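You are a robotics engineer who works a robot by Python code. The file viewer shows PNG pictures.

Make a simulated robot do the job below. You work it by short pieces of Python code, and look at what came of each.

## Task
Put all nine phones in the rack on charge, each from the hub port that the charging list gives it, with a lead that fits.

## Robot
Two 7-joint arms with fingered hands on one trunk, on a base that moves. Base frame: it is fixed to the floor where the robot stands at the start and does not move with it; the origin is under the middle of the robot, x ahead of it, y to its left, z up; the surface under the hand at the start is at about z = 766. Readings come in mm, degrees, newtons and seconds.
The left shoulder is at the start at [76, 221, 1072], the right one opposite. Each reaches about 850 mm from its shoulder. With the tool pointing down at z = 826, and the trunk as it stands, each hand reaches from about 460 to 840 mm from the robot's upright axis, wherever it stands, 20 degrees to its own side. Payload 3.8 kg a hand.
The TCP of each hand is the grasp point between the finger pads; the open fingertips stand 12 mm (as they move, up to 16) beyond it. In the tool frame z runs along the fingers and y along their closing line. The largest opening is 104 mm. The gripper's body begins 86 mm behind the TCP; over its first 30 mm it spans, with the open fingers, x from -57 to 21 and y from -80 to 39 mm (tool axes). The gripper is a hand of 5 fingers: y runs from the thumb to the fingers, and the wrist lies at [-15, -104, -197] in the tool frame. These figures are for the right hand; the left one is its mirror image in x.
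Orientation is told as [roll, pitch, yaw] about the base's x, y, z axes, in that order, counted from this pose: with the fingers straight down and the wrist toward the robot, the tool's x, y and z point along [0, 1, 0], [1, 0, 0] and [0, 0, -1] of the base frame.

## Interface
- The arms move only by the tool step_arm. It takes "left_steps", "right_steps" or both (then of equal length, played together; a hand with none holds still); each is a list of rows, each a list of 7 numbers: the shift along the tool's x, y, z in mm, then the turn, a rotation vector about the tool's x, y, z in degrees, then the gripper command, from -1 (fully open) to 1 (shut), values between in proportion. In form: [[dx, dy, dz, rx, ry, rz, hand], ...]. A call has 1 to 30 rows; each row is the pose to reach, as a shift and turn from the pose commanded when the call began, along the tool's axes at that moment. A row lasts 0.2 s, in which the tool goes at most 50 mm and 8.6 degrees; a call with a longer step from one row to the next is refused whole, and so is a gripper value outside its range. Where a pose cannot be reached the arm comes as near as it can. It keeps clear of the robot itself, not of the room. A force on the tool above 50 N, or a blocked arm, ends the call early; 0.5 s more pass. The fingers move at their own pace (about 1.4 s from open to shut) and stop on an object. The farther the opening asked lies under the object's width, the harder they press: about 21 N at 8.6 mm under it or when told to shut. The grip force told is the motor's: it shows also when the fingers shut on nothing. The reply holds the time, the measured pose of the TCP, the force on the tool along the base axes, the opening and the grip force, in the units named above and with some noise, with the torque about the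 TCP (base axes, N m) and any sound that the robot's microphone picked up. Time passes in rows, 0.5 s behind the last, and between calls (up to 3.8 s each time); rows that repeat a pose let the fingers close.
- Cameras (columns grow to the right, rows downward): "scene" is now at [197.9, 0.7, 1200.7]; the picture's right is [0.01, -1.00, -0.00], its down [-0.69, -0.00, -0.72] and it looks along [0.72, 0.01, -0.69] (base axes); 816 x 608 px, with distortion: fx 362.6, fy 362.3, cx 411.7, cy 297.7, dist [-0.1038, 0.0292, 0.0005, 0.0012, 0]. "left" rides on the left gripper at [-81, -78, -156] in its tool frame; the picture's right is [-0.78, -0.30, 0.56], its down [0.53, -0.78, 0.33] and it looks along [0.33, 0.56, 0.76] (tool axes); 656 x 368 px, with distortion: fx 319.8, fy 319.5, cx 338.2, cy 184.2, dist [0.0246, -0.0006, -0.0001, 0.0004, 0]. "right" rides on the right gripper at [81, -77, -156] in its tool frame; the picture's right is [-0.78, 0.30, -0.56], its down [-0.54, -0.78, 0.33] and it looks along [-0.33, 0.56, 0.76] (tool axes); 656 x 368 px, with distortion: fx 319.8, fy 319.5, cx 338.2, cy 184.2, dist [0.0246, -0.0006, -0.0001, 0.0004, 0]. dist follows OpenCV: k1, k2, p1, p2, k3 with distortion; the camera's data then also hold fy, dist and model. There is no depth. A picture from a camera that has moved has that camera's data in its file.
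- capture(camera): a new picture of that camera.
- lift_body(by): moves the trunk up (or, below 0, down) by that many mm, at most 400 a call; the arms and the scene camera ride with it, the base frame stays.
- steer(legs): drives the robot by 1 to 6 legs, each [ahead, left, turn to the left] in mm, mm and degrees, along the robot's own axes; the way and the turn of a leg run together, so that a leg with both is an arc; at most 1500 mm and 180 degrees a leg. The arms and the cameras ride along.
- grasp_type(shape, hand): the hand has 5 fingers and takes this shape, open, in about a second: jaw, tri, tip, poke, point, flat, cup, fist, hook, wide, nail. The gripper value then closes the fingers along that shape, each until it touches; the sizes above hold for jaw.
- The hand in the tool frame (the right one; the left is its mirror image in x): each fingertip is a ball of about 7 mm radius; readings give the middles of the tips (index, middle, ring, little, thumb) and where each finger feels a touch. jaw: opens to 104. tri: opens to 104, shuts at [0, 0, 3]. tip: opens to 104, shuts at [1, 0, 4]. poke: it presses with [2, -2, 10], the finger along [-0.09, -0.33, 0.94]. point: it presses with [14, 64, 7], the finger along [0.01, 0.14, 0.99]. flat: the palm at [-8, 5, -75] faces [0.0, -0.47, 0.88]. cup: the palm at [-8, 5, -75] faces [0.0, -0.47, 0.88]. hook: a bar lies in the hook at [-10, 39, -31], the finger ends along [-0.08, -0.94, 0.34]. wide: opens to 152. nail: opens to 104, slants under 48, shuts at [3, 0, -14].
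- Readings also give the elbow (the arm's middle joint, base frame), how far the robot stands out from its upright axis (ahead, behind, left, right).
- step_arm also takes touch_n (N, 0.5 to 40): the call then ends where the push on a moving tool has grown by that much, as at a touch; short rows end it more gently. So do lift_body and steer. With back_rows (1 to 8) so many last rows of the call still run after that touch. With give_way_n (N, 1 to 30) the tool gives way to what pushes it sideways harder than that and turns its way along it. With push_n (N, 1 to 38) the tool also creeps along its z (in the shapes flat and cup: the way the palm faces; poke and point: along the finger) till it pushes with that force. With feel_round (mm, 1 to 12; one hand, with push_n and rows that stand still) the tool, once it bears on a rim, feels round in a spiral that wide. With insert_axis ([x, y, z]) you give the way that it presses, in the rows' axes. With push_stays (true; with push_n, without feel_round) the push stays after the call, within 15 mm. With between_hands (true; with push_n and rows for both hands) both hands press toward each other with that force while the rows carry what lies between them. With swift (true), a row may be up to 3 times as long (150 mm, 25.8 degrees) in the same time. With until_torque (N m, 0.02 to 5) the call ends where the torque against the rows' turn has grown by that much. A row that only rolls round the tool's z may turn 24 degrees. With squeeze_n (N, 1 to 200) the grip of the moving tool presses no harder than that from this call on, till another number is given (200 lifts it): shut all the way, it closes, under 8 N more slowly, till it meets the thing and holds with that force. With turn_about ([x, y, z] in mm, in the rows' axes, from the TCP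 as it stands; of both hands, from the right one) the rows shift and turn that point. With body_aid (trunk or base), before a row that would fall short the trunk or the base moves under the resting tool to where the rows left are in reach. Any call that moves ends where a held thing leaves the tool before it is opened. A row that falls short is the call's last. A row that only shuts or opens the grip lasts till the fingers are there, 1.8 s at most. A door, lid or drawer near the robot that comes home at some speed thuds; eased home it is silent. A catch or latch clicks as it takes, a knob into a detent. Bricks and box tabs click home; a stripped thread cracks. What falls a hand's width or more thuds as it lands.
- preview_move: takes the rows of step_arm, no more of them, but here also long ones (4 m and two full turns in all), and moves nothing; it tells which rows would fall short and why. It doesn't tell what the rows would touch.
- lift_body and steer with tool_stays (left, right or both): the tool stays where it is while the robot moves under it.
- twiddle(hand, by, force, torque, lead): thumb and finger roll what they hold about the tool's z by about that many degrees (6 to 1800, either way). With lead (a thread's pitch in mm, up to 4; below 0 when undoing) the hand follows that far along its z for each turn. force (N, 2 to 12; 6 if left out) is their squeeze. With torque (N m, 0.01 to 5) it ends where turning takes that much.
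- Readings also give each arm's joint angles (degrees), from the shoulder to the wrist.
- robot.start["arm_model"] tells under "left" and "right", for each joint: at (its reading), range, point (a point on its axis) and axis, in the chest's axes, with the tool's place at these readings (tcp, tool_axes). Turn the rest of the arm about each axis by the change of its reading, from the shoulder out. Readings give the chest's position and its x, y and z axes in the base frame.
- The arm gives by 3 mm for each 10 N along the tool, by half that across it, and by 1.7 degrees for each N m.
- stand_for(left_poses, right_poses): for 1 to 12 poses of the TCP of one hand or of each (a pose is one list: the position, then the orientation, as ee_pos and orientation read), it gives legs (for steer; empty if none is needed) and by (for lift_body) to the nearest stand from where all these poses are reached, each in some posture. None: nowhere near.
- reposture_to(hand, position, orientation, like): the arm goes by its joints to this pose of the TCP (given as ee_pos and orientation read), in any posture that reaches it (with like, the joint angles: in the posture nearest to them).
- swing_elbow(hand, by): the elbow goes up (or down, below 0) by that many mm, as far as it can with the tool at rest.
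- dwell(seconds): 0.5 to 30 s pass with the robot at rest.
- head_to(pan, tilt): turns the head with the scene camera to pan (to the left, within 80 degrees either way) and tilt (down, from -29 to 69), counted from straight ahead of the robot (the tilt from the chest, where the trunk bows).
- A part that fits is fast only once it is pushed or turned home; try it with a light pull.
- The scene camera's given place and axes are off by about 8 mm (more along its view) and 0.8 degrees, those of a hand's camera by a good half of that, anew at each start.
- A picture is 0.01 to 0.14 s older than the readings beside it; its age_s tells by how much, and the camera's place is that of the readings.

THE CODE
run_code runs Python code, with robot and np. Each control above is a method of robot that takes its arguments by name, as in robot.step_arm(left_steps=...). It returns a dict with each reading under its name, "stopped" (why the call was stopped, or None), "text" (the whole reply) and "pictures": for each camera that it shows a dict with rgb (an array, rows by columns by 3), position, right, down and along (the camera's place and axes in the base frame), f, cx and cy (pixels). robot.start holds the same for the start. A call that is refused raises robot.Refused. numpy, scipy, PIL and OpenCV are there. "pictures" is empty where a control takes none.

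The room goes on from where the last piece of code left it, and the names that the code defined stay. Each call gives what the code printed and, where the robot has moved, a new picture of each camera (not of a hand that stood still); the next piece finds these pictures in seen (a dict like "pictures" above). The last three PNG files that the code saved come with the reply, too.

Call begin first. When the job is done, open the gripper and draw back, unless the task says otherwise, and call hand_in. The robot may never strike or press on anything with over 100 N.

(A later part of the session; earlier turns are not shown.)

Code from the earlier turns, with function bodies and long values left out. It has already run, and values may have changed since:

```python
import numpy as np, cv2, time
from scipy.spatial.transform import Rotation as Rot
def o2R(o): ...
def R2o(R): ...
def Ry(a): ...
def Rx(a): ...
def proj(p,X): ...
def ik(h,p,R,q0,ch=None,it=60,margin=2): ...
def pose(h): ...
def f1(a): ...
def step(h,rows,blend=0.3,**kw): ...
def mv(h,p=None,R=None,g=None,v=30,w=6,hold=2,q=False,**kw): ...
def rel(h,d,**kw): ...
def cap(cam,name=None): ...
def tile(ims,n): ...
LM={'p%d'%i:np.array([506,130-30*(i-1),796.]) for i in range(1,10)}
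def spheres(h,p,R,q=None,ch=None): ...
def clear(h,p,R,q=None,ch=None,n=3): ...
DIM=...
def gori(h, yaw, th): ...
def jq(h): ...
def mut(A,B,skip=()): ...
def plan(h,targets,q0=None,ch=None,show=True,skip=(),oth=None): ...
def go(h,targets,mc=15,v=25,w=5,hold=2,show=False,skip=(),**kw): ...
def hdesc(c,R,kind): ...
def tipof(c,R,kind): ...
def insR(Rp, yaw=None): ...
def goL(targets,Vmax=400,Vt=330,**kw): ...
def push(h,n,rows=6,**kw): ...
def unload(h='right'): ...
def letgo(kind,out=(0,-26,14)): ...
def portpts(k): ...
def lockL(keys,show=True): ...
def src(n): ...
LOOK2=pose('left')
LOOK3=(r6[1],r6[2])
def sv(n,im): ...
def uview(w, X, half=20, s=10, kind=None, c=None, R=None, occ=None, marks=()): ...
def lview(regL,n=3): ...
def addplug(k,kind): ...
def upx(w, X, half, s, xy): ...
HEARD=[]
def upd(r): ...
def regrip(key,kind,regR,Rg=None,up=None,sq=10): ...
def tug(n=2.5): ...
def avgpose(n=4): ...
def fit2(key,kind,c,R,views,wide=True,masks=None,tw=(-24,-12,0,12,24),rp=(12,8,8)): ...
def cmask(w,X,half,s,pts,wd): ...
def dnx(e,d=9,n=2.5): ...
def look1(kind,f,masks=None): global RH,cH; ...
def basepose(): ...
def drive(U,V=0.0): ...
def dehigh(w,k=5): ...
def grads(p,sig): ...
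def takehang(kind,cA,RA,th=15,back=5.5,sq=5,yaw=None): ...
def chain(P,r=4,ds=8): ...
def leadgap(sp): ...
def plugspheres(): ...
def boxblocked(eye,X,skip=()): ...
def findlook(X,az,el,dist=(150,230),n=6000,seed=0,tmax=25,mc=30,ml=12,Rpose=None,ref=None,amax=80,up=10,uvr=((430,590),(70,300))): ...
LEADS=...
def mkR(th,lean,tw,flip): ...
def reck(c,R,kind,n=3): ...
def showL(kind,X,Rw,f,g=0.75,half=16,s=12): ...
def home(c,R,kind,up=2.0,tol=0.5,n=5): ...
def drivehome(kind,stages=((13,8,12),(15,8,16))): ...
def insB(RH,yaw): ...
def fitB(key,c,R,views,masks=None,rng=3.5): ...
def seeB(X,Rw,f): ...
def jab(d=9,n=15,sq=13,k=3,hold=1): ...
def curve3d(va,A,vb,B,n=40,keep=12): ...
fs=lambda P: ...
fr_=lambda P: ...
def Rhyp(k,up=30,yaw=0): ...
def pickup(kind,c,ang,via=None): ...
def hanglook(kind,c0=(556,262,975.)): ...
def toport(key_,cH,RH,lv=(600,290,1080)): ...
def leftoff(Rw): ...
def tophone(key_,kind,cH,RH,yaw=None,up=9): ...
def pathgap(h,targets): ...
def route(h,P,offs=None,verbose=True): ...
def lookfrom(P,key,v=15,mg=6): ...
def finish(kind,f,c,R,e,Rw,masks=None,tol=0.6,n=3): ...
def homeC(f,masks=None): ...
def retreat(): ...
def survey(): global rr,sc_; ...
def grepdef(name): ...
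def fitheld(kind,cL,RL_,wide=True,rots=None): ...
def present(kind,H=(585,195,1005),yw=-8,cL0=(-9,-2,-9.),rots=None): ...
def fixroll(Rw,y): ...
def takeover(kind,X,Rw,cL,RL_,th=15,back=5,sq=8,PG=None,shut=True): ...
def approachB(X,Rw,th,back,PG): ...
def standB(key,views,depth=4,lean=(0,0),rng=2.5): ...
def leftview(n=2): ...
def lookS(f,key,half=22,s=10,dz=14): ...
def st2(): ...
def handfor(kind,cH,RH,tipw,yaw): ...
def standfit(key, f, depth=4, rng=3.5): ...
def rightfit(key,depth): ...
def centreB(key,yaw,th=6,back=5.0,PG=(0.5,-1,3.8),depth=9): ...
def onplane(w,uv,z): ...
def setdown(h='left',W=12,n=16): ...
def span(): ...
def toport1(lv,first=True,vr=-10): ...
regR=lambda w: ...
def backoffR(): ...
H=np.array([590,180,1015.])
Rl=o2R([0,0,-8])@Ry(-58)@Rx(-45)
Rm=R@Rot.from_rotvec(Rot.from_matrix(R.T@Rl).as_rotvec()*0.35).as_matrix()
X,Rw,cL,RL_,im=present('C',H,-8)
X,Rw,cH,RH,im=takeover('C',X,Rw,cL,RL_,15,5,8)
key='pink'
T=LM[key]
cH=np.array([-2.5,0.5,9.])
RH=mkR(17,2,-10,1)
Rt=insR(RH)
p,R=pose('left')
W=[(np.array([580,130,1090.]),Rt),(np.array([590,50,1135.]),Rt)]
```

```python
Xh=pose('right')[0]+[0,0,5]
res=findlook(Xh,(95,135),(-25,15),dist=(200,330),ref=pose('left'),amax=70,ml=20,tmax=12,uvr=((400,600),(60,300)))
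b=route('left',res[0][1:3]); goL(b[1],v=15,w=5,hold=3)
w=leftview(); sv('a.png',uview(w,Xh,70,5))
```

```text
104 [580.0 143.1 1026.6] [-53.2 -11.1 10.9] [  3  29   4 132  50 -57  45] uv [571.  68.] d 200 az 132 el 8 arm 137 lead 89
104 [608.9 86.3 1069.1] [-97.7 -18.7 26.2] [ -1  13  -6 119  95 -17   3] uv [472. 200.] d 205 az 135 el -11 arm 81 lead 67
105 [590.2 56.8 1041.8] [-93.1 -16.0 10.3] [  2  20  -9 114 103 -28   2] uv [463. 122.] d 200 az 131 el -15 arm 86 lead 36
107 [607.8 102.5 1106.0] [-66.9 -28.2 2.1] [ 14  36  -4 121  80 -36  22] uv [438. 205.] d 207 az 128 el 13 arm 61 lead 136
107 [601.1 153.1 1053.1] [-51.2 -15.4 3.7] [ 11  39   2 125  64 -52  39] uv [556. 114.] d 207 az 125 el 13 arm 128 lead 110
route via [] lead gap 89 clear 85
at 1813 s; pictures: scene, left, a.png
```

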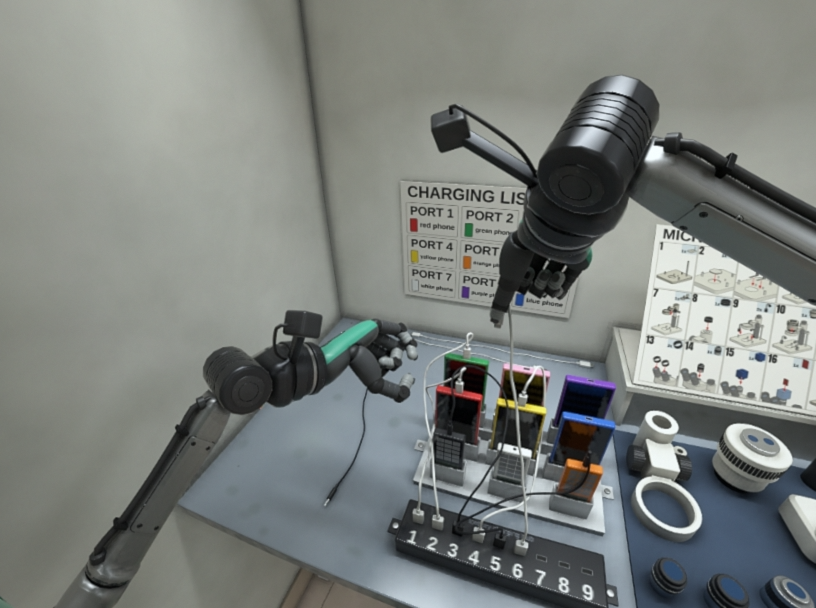

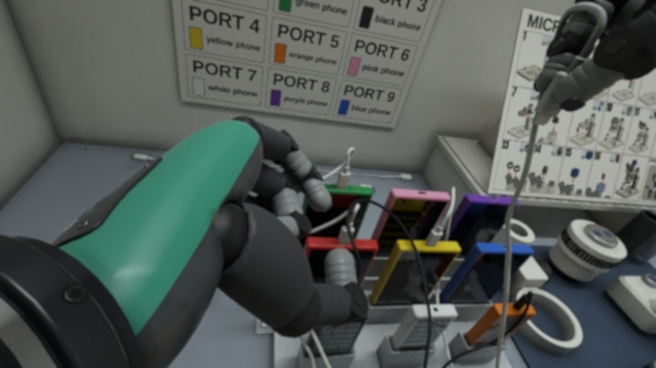

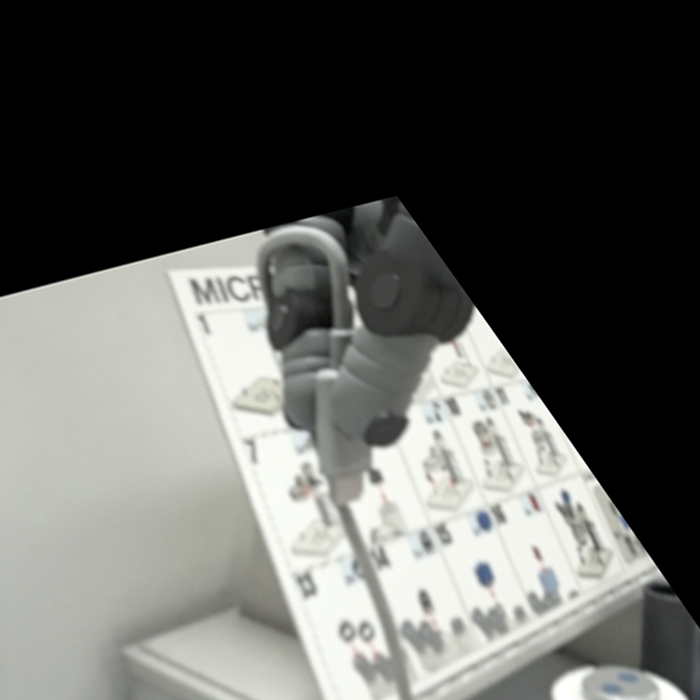

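```python
W=[(np.array([565,-120,1110.]),Rt),(np.array([690,-95,1065.]),Rt)]; plan('right',W)
go('right',W[0],v=10,hold=1,touch_n=3); st2(); p1=cap('right')
go('right',W[1],v=10,hold=2,touch_n=3); st2(); sv('a.png',p1['rgb'])
```

```text
[565.0 -120.0 1110.0] q [ 80  54 -55 125  64 -91  79] e0/0 el [ 324 -443 1164] cam-o.cam:147 index-pl_yellow:185 index-purple:198 
[690.0 -95.0 1065.0] q [ 80  38 -62  97  55 -80  69] e0/0 el [ 375 -383 1148] index-poster:101 palm-poster:101 curl-poster:110 
R tips [1.2 7.8 5.8] [0.4 -9.2 3.6] [[-0.1, 3.3, 4.8], None, None, None, [0.6, -2.8, 3.9]] gf 3.5 F [0.2 0.1 -0.3] L None [-0.1 0.5 0.5]
R tips [1.2 7.8 5.8] [0.4 -9.2 3.6] [[-0.1, 2.8, 4.8], None, None, None, [0.7, -2.7, 4.2]] gf 2.8 F [0.5 -0.3 -0.4] L None [0.0 0.4 -0.4]
at 1827 s; pictures: scene, right, a.png
```

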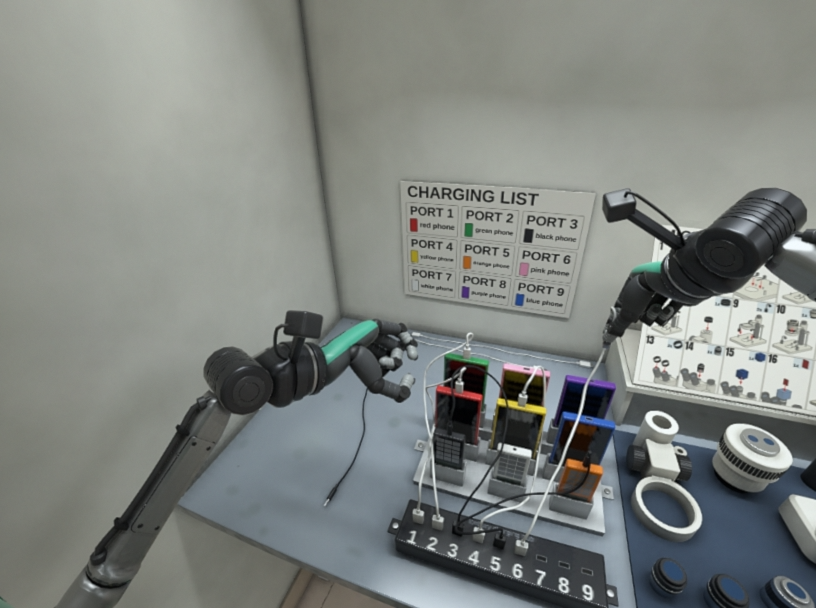

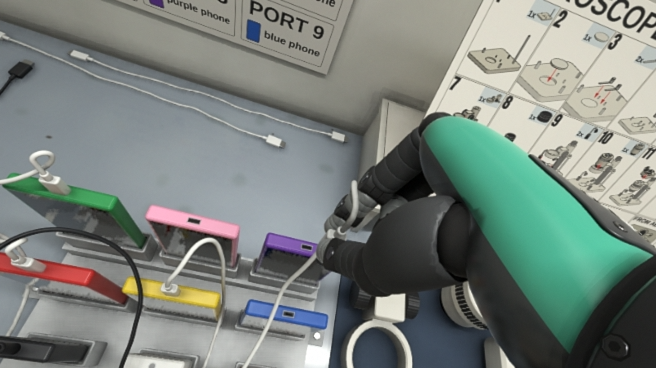

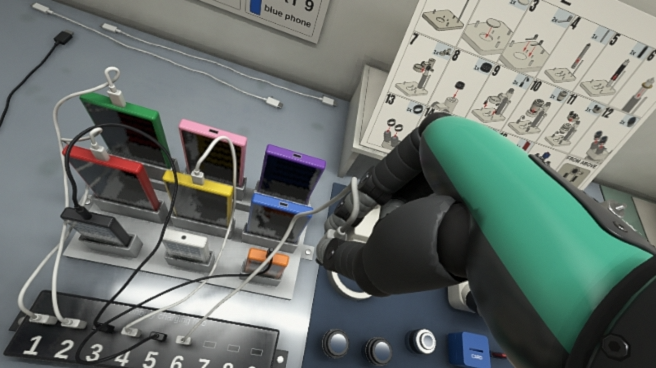

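```python
Xh=pose('right')[0]+[0,0,0]
w=leftview(); print(proj(w,Xh))
res=findlook(Xh,(105,135),(0,25),dist=(200,330),ref=pose('left'),amax=60,ml=25,tmax=12,uvr=((430,560),(110,260)))
b=route('left',res[0][1:3]); goL(b[1],v=15,w=5,hold=3)
w=leftview(); sv('a.png',uview(w,Xh,70,5))
```

```text
[566.6  130.21]
100 [699.6 -30.7 1028.3] [-58.6 -17.4 4.3] [ 32  12 -24  99  40 -42  42] uv [455. 201.] d 207 az 130 el 24 arm 74 lead 45
103 [711.9 -16.4 1032.5] [-41.9 -27.8 -4.8] [ 37  17 -28  99  38 -43  32] uv [475. 176.] d 202 az 133 el 24 arm 81 lead 45
104 [681.4 -38.9 1016.4] [-67.6 -2.3 13.7] [ 25   6 -21 104  29 -48  61] uv [455. 201.] d 207 az 130 el 24 arm 68 lead 29
106 [715.8 -4.1 1041.0] [-58.0 -28.0 9.6] [ 29  13 -22 101  34 -33  39] uv [502. 228.] d 215 az 130 el 20 arm 93 lead 50
106 [660.3 -26.0 1001.1] [-51.5 -7.2 -4.8] [ 34  17 -25 102  48 -56  41] uv [439. 115.] d 212 az 130 el 24 arm 88 lead 31
route via [] lead gap 38 clear 45
at 1831 s; pictures: scene, left, a.png
```

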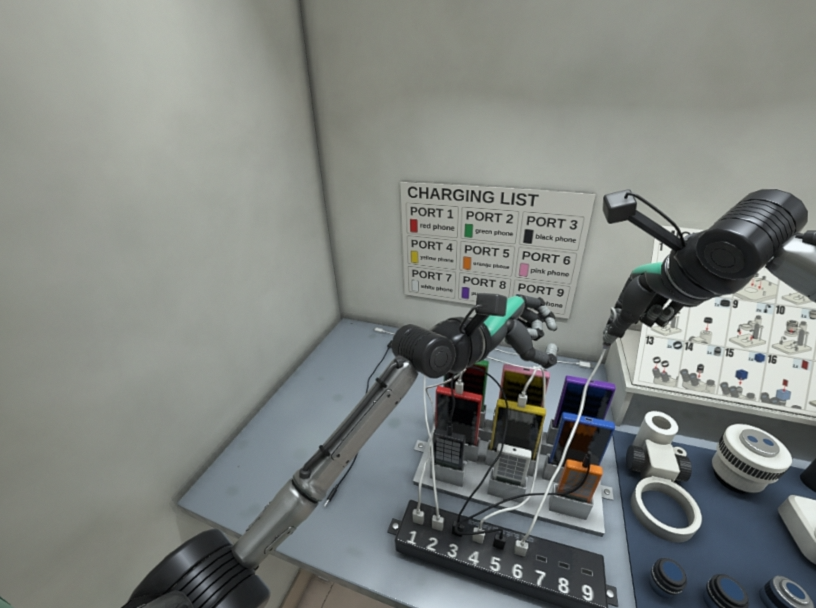

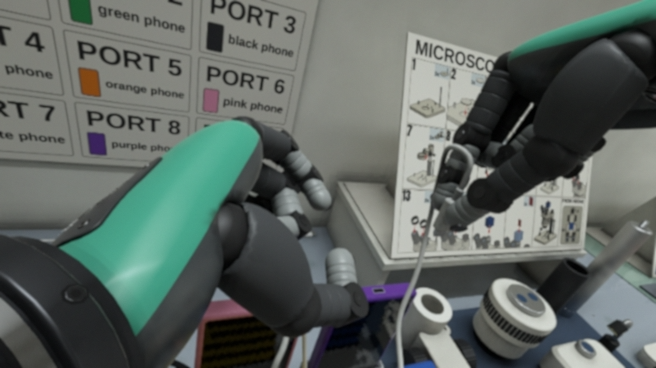

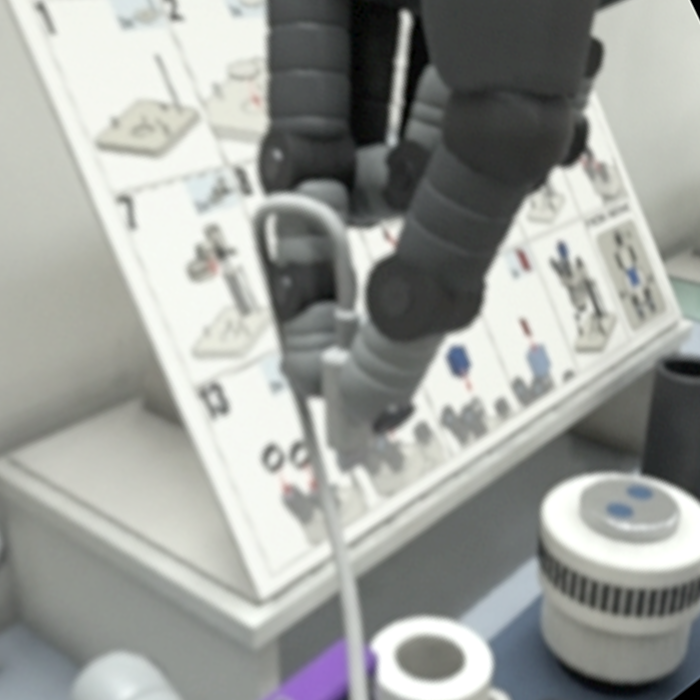

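```python
pf=T+[0,0,3]-Rt@tipof(cH,RH,'C'); qf=ik('right',pf,Rt,jq('right'))[0]; print(clear('right',pf,Rt,qf),mut(spheres('right',pf,Rt,qf),{k:chain(v) for k,v in LEADS.items()}))
resA=findlook(T+[0,0,8],(95,128),(16,34),dist=(130,290),ref=LOOK2,amax=90,ml=18,Rpose=(pf,Rt,qf))
print(); resB=findlook(T+[0,0,8],(155,185),(16,34),dist=(130,290),ref=LOOK3,amax=90,ml=18,Rpose=(pf,Rt,qf))
```

```text
[(36, 'index', 'pink'), (40, 'thumb', 'pl_yellow'), (41, 'thumb', 'pink')] (13, 'thumb', 'o.l4')
75 [832.6 48.3 966.2] [1.3 -42.1 -46.9] [ 56  14 -31  53  94 -35 -65] uv [584. 158.] d 138 az 119 el 29 arm 75 lead 18
84 [830.5 36.5 983.8] [-0.9 -48.3 -53.8] [ 60   9 -23  40 106 -47 -83] uv [587. 193.] d 151 az 113 el 27 arm 70 lead 28
86 [812.8 26.0 967.5] [13.2 -33.1 -68.3] [ 62  13 -35  48  93 -48 -74] uv [494. 152.] d 149 az 120 el 30 arm 35 lead 23
86 [815.8 9.0 994.4] [3.4 -45.3 -65.1] [ 65   7 -26  36 105 -54 -85] uv [545. 234.] d 153 az 115 el 33 arm 44 lead 31
87 [825.3 16.5 959.9] [6.2 -38.3 -66.9] [ 72   4 -28  20 103 -55 -91] uv [521. 148.] d 140 az 110 el 27 arm 46 lead 23

69 [776.9 58.8 1037.4] [41.8 -45.4 -47.5] [ 32  10 -26  97 -10 -29   0] uv [568. 234.] d 146 az 172 el 26 arm 25 lead 31
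74 [754.5 53.4 1042.6] [38.4 -58.5 -47.2] [ 23   4 -20  99 -11 -15   1] uv [544. 283.] d 161 az 174 el 18 arm 29 lead 37
75 [788.3 91.1 1029.5] [53.5 -34.9 -51.4] [ 36  14 -29  95 -13 -34  -4] uv [571.  81.] d 133 az 160 el 20 arm 34 lead 18
78 [764.5 62.0 1045.8] [32.2 -55.0 -52.2] [ 35  25 -31  97   9 -15   9] uv [575. 261.] d 173 az 158 el 24 arm 37 lead 29
80 [752.4 67.7 1046.8] [36.2 -53.9 -37.4] [ 22  -2 -17 103 -21 -25   0] uv [576. 267.] d 164 az 178 el 24 arm 28 lead 36
at 1831 s; pictures: none, as the robot has not moved
```

```python
PA=resA[1][1:3]; PB=resB[1][1:3]
b=route('left',PB); goL(b[1],v=15,w=4,hold=2)
pt=T+[0,0,30]-Rt@tipof(cH,RH,'C'); W=[(pt+[0,-15,35],Rt),(pt,Rt)]; plan('right',W)
go('right',W[0],v=10,hold=0,touch_n=3); go('right',W[1],v=6,hold=3,touch_n=3); st2()
fB,_=lockL([key]); sv('a.png',lookS(fB,key,50,6,30))
```

```text
route via [] lead gap 37 clear 39
[717.0 -11.2 1042.1] q [ 82  23 -67  84  49 -78  72] e0/0 el [ 408 -313 1148] thumb-o.palm:36 index-pink:95 palm-poster:98 
[717.0 3.8 1007.1] q [ 80  22 -70  83  46 -75  74] e0/0 el [ 408 -304 1134] thumb-o.palm:25 index-pink:61 thumb-pl_yellow:65 
R tips [1.2 7.8 5.8] [0.4 -9.2 3.6] [[0.2, 2.7, 4.5], None, None, None, [0.9, -2.5, 3.9]] gf 3.4 F [0.2 0.3 0.3] L None [-0.2 0.1 0.1]
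left lock [0.6 -0.3 1.7] 0.74
at 1842 s; pictures: scene, right, left, a.png
```

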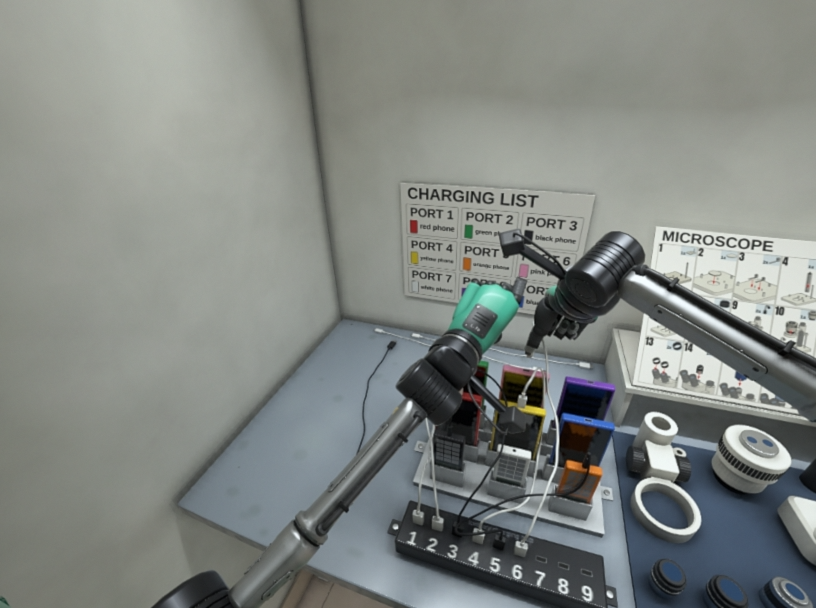

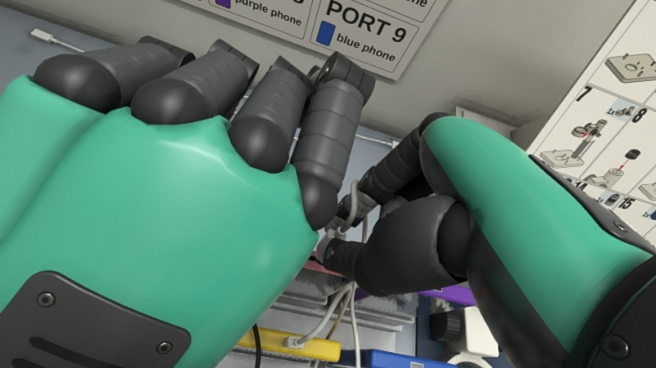

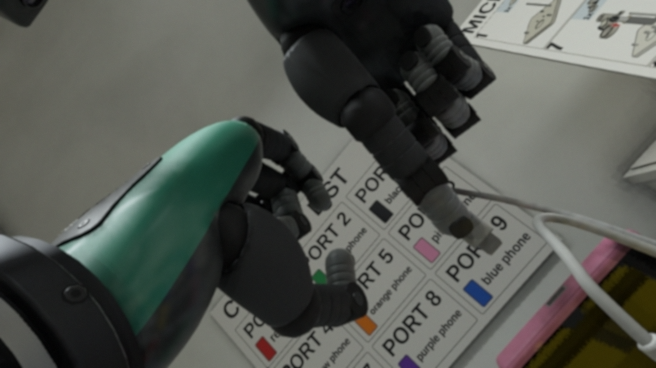

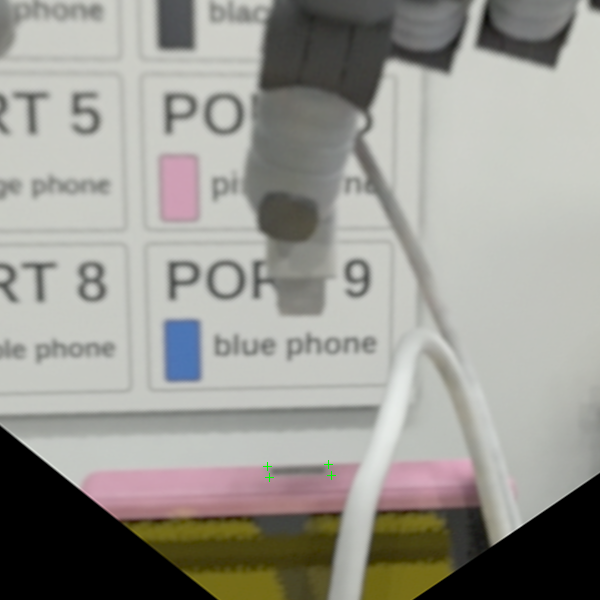

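```python
pt=T+[0,0,10]-Rt@tipof(cH,RH,'C'); go('right',(pt,Rt),v=5,hold=3,touch_n=3,mc=8)
wB=lview(fB,4); fA,wA=lookfrom(PA,key)
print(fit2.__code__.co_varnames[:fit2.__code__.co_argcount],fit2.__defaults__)
c_,R_,e,Rw,im=fit2(key,'C',cH,RH,[wA,wB]); sv('a.png',im)
```

```text
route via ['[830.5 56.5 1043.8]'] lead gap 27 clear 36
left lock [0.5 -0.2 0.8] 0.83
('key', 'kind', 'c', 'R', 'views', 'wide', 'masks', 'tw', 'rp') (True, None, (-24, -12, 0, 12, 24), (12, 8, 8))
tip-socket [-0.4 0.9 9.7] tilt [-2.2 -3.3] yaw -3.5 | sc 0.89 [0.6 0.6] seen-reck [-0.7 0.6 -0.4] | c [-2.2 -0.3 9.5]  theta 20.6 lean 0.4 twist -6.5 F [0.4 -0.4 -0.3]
at 1848 s; pictures: scene, right, left, a.png
```

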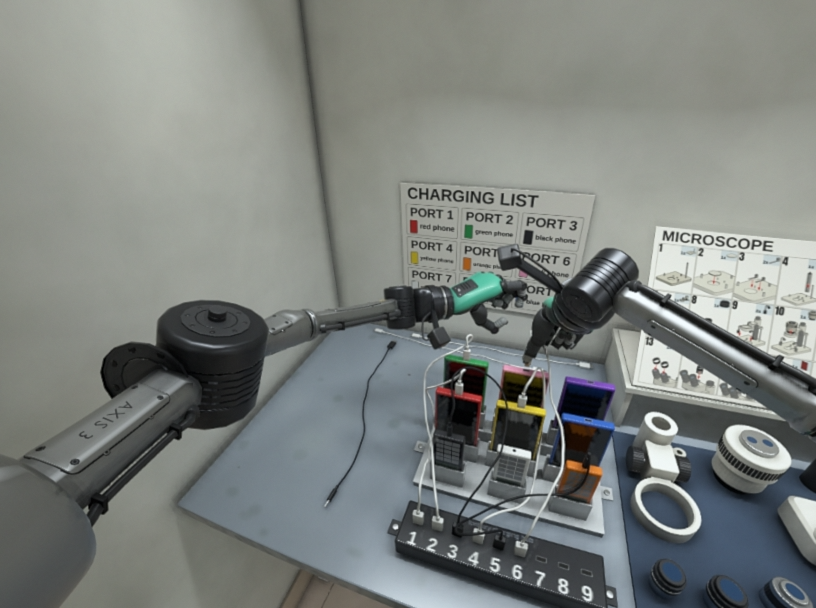

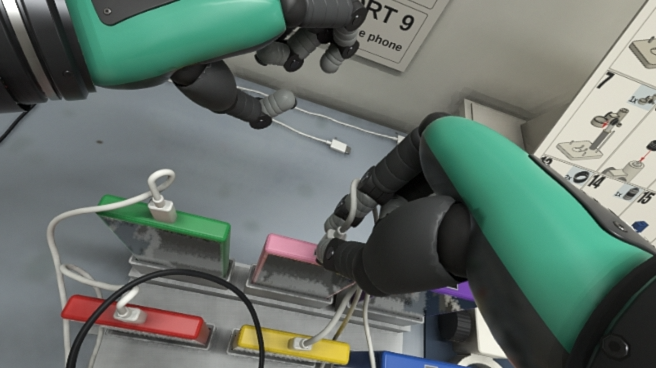

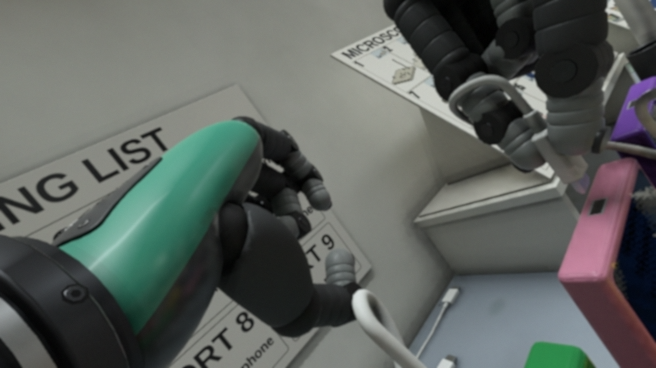

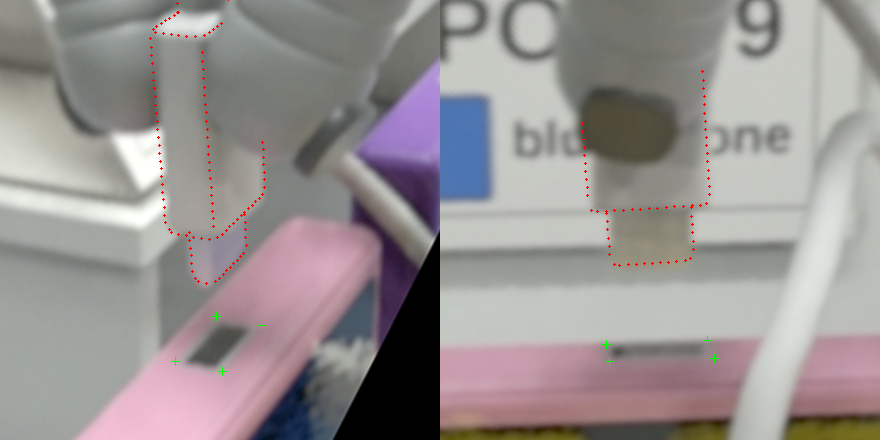

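```python
cH,RH,e,Rw,im=finish('C',fA,c_,R_,e,Rw); sv('a.png',im)
```

```text
tip-socket [-0.9 -1.2 3.1] tilt [0.0 -0.3] yaw 5.9 | sc 0.78 [0.0] seen-reck [-1.1 -0.3 -0.3] | c [-2.7 -1.3 9.7]  theta 20.7 lean 0.5 twist -12.3 F [0.1 -0.1 -0.0]
tip-socket [0.2 -0.7 1.5] tilt [-0.1 -0.7] yaw 0.3 | sc 0.84 [0.0] seen-reck [0.6 0.2 -0.0] | c [-2.4 -0.7 9.8]  theta 21.1 lean 0.4 twist -6.7 F [-0.0 -0.1 -0.1]
tip-socket [-1.1 0.5 -1.8] tilt [1.9 -2.1] yaw 2.2 | sc 0.72 [0.0] seen-reck [-0.0 0.5 -1.2] | c [-2.3 -0.8 11.1]  theta 22.3 lean 2.6 twist -8.5 F [-0.1 -0.3 3.4]
at 1854 s; pictures: scene, right, a.png
```

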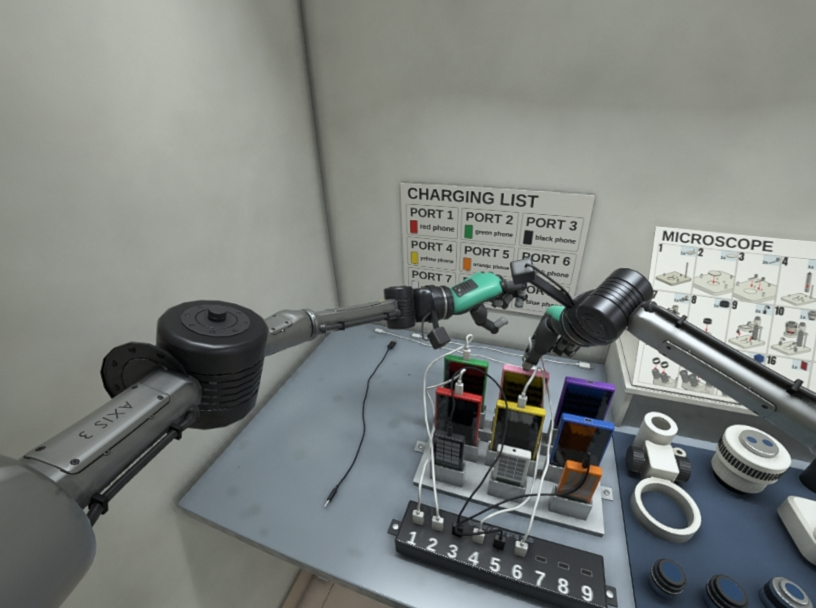

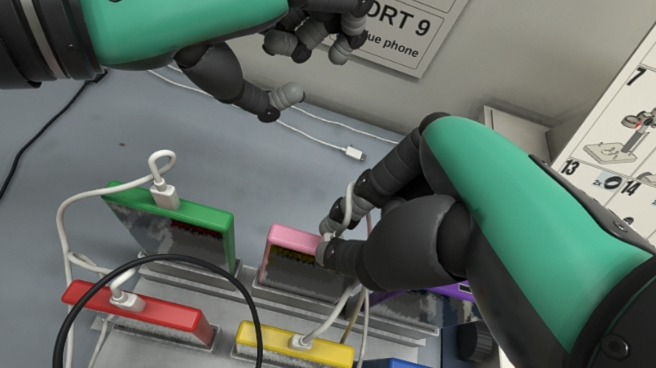

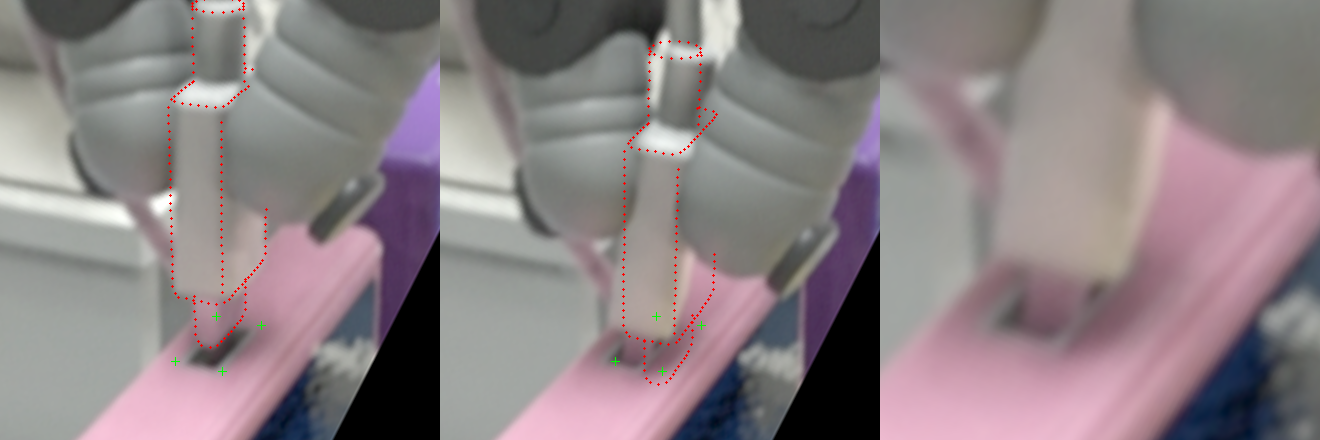

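```python
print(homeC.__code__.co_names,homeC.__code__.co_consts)
rel('right',[1.6,0,0],v=1,q=True,hold=2); st2(); sv('a.png',lookS(fA,key,22,12,12))
```

```text
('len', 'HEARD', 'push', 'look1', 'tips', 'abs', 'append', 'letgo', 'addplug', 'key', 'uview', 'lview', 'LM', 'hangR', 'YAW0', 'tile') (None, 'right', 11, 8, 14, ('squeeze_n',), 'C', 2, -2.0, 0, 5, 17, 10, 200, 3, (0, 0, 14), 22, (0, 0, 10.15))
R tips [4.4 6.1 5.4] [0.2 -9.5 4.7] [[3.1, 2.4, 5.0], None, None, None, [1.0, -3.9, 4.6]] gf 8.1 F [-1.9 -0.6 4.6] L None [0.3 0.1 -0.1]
at 1855 s; pictures: scene, a.png
```

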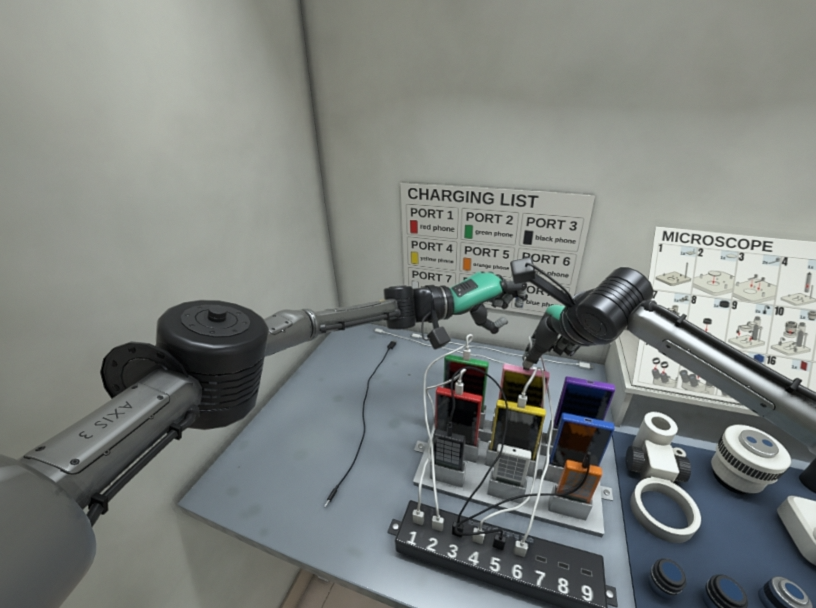

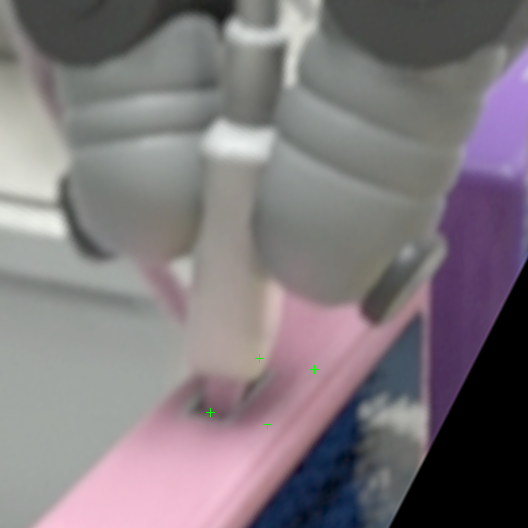

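```python
def pivot(dR,dp,X):
    p,R=pose('right'); mv('right',X+np.array(dp,float)+dR@(p-X),dR@R,v=1,w=1,hold=2,q=True)
pivot(Ry(4.5),[-2.4,0,0.6],T); st2(); sv('a.png',lookS(fA,key,22,12,12))
```

```text
R tips [4.4 6.1 5.4] [0.2 -9.5 4.7] [[2.6, 1.7, 5.0], None, None, None, [1.2, -3.8, 3.7]] gf 7.7 F [-0.4 -0.4 4.8] L None [0.0 -0.1 -0.2]
at 1857 s; pictures: scene, right, a.png
```

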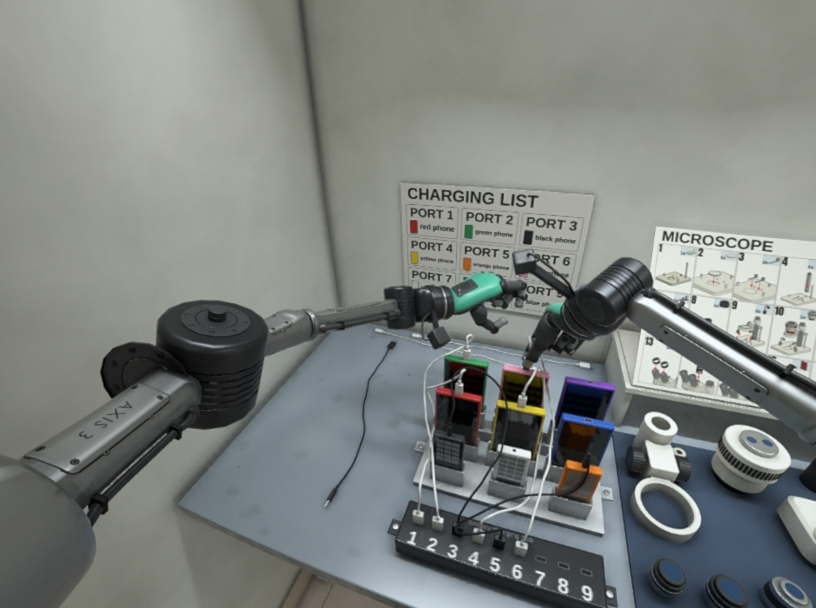

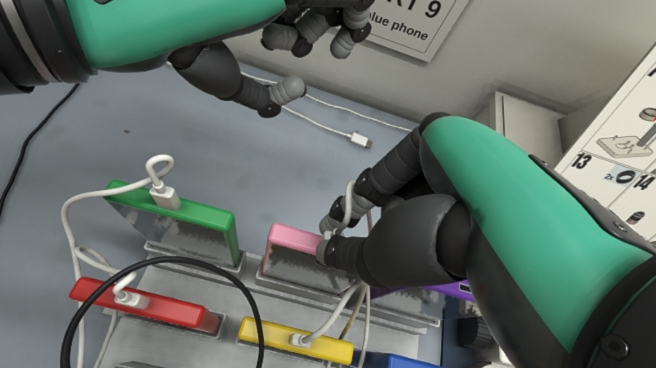

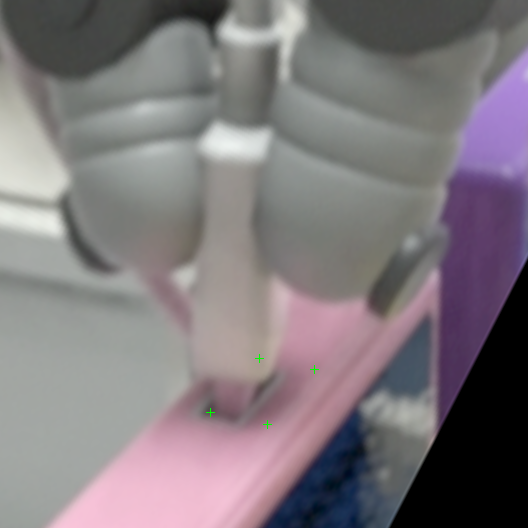

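```python
pivot(Ry(1.5),[-0.9,0,0],T)
n0=len(HEARD); r=homeC(fA); print(HEARD[n0:]); sv('a.png',r if isinstance(r,np.ndarray) else r[-1]); st2()
```

```text
tip-socket [-1.2 1.0 -2.5] tilt [-5.0 -1.8] yaw 5.6 | sc 0.72 [0.0] seen-reck [1.4 -0.0 1.3] | c [-1.7 0.5 9.7]  theta 22.4 lean 1.4 twist -11.9 F [0.2 0.6 9.1]
   tips [1.0 4.6 5.1] [-2.5 -8.5 4.4]
tip-socket [-0.8 0.7 -3.3] tilt [-4.3 -3.5] yaw 4.5 | sc 0.74 [0.0] seen-reck [-0.1 -0.5 0.9] | c [-1.9 0.3 8.7]  theta 24.2 lean 2.1 twist -10.7 F [0.6 0.4 15.4]
   tips [2.7 4.2 5.0] [-1.6 -9.8 5.2]
[]
R tips [2.7 4.2 5.0] [-1.6 -9.8 5.2] [[0.7, 1.1, 4.8], None, None, None, [-1.3, -5.3, 3.7]] gf 20.7 F [0.6 0.4 15.4] L None [0.1 0.1 0.0]
at 1862 s; pictures: scene, a.png
```

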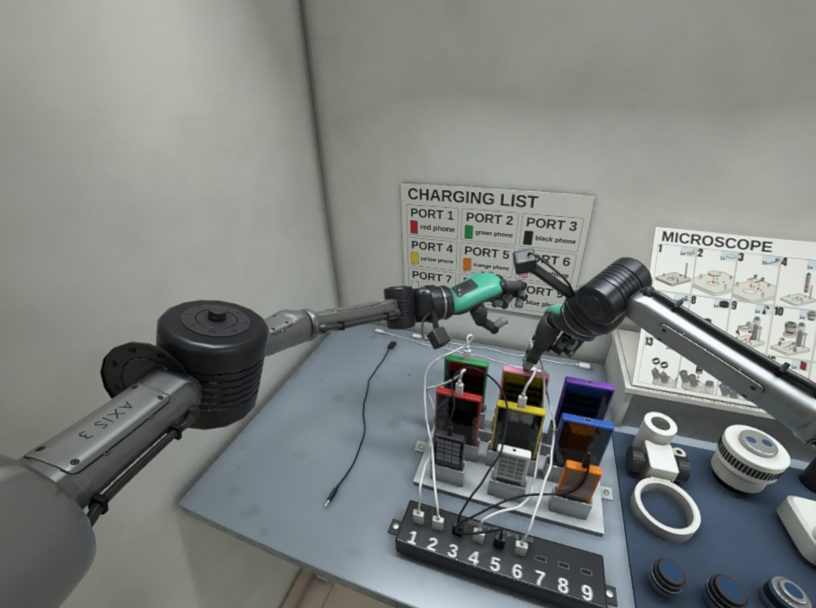

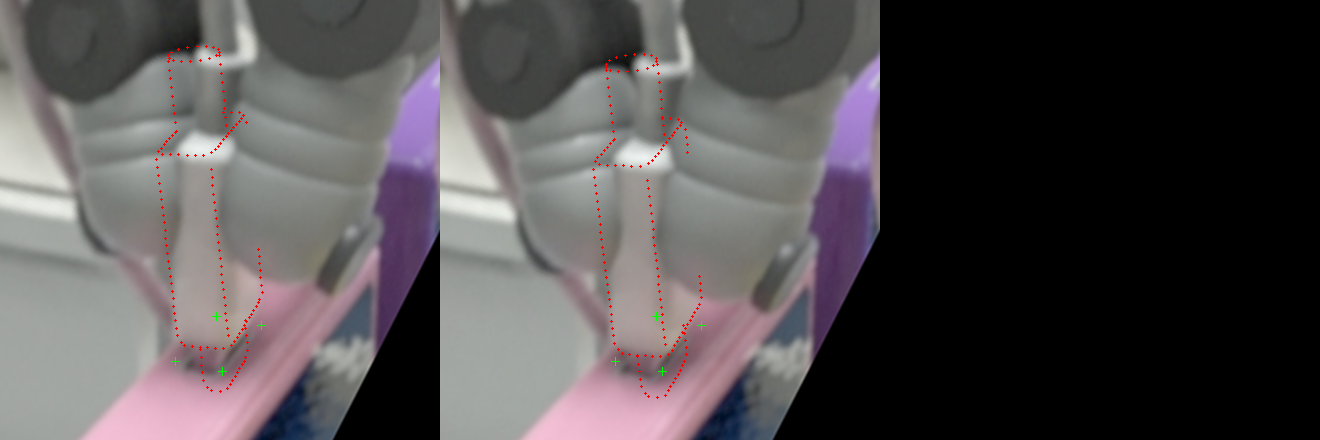

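```python
print(DIM['C']); print(f1(unload())); step('right',[[0,0,0,0,0,0,1]]*2,squeeze_n=10); st2(); imA=lookS(fA,key,22,12,12); wA=lview(fA,4)
b=route('left',PB); goL(b[1],v=15,w=4,hold=4); wB=lview(fB,4)
sv('a.png',tile([imA,uview(wB,T+[0,0,12],22,12,marks=portpts(key))],2))
```

```text
{'L': 20.3, 'W': 12.1, 'H': 6.0, 'sl': 6.0, 'sw': 8.5, 'sh': 2.9, 'rl': 7.9, 'rr': 2.4, 'rc': 1.4, 'src': 1.4}
[0.3 0.5 0.4]
R tips [2.1 4.7 3.7] [-2.1 -10.5 5.5] [[0.3, -0.3, 4.4], None, None, None, [-1.0, -5.9, 4.7]] gf 4.6 F [0.2 -0.1 -0.2] L None [-0.1 -0.1 -0.0]
route via ['[830.7 36.4 1033.5]'] lead gap 27 clear 28
at 1871 s; pictures: scene, left, a.png
```

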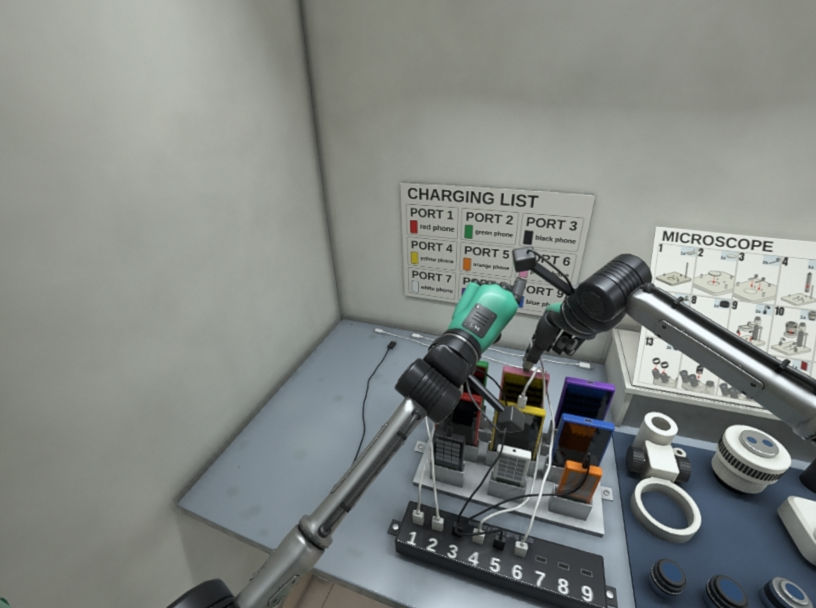

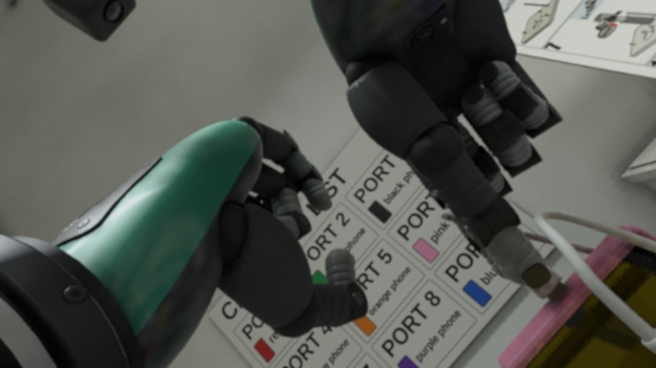

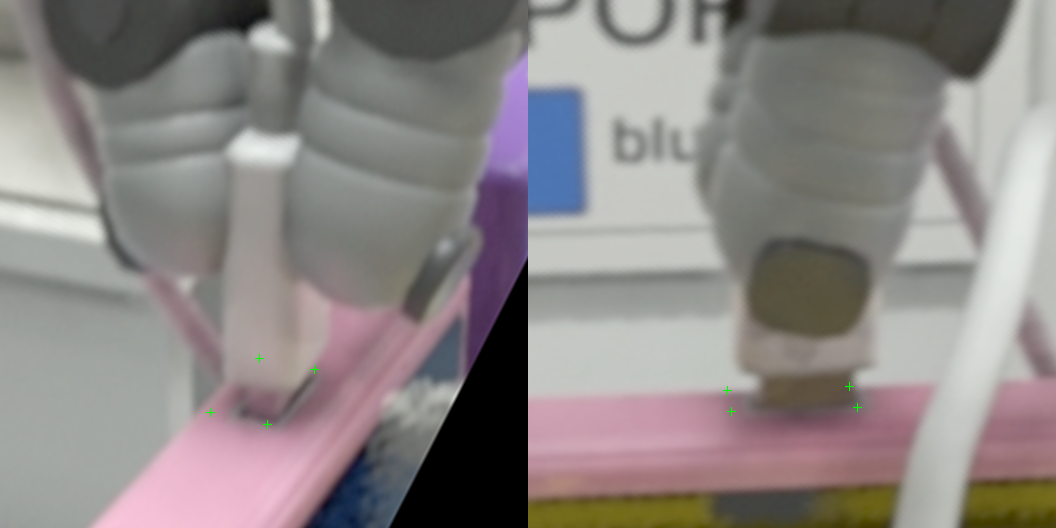

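```python
n0=len(HEARD); step('right',[[0,0,0,0,0,0,1]]*3,squeeze_n=200); st2()
push('right',21,9); st2(); print(HEARD[n0:],pose('right')[0])
wB=lview(fB,3); sv('a.png',uview(wB,T+[0,0,12],22,12,marks=portpts(key)))
```

```text
R tips [1.2 5.6 3.9] [-2.6 -10.2 5.0] [[0.0, 0.5, 5.2], None, None, None, [-0.9, -5.3, 3.9]] gf 8.8 F [0.1 0.1 0.3] L None [0.0 0.1 -0.0]
   HEARD 1873.6 snap
R tips [3.2 0.9 3.2] [-3.6 -10.4 4.4] [[2.3, -1.7, 4.2], None, None, None, [-2.6, -8.6, 5.9]] gf 20.6 F [1.5 0.1 13.0] L None [0.0 0.1 0.0]
[(1873.6, 'snap')] [718.02   3.39 965.9 ]
at 1874 s; pictures: scene, right, a.png
```

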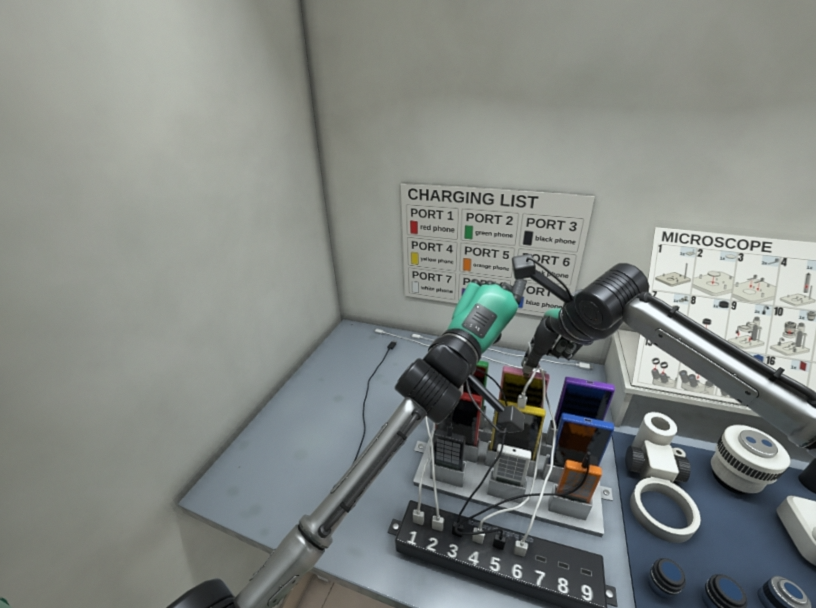

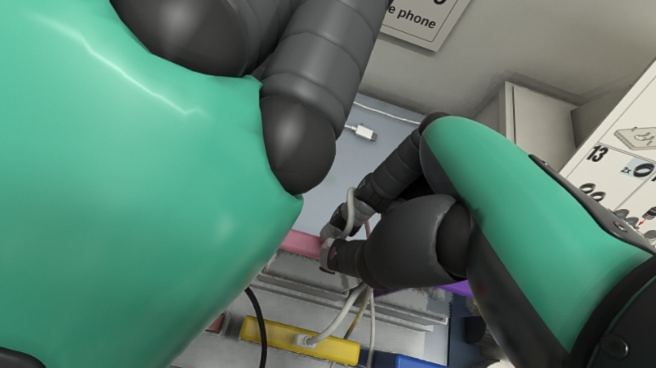

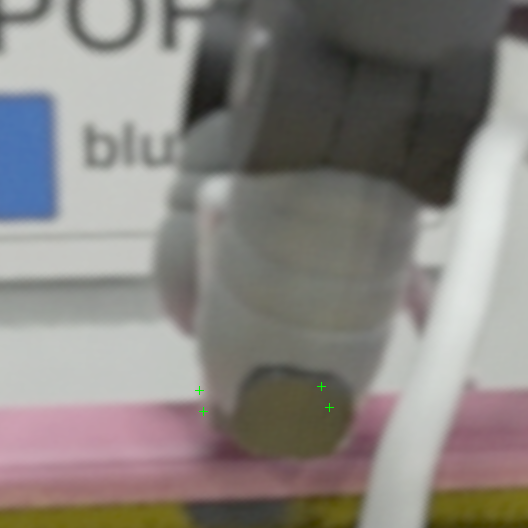

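```python
letgo('C',out=(0,0,12)); addplug(key,'C'); i1=lookS(fB,key,40,6,25)
r=rel('right',[-3,0,35],v=4,q=True,touch_n=2.5); st2(); sv('a.png',tile([i1,lookS(fB,key,40,6,25)],2))
```

```text
let go, F before [2.3 1.3 1.3] after [-0.3 -0.3 -0.5]
R tips [0.3 16.1 3.9] [0.8 -16.5 3.7] None gf 0.1 F [-0.3 -0.2 -0.4] L None [0.3 0.3 -0.6]
at 1883 s; pictures: scene, right, a.png
```

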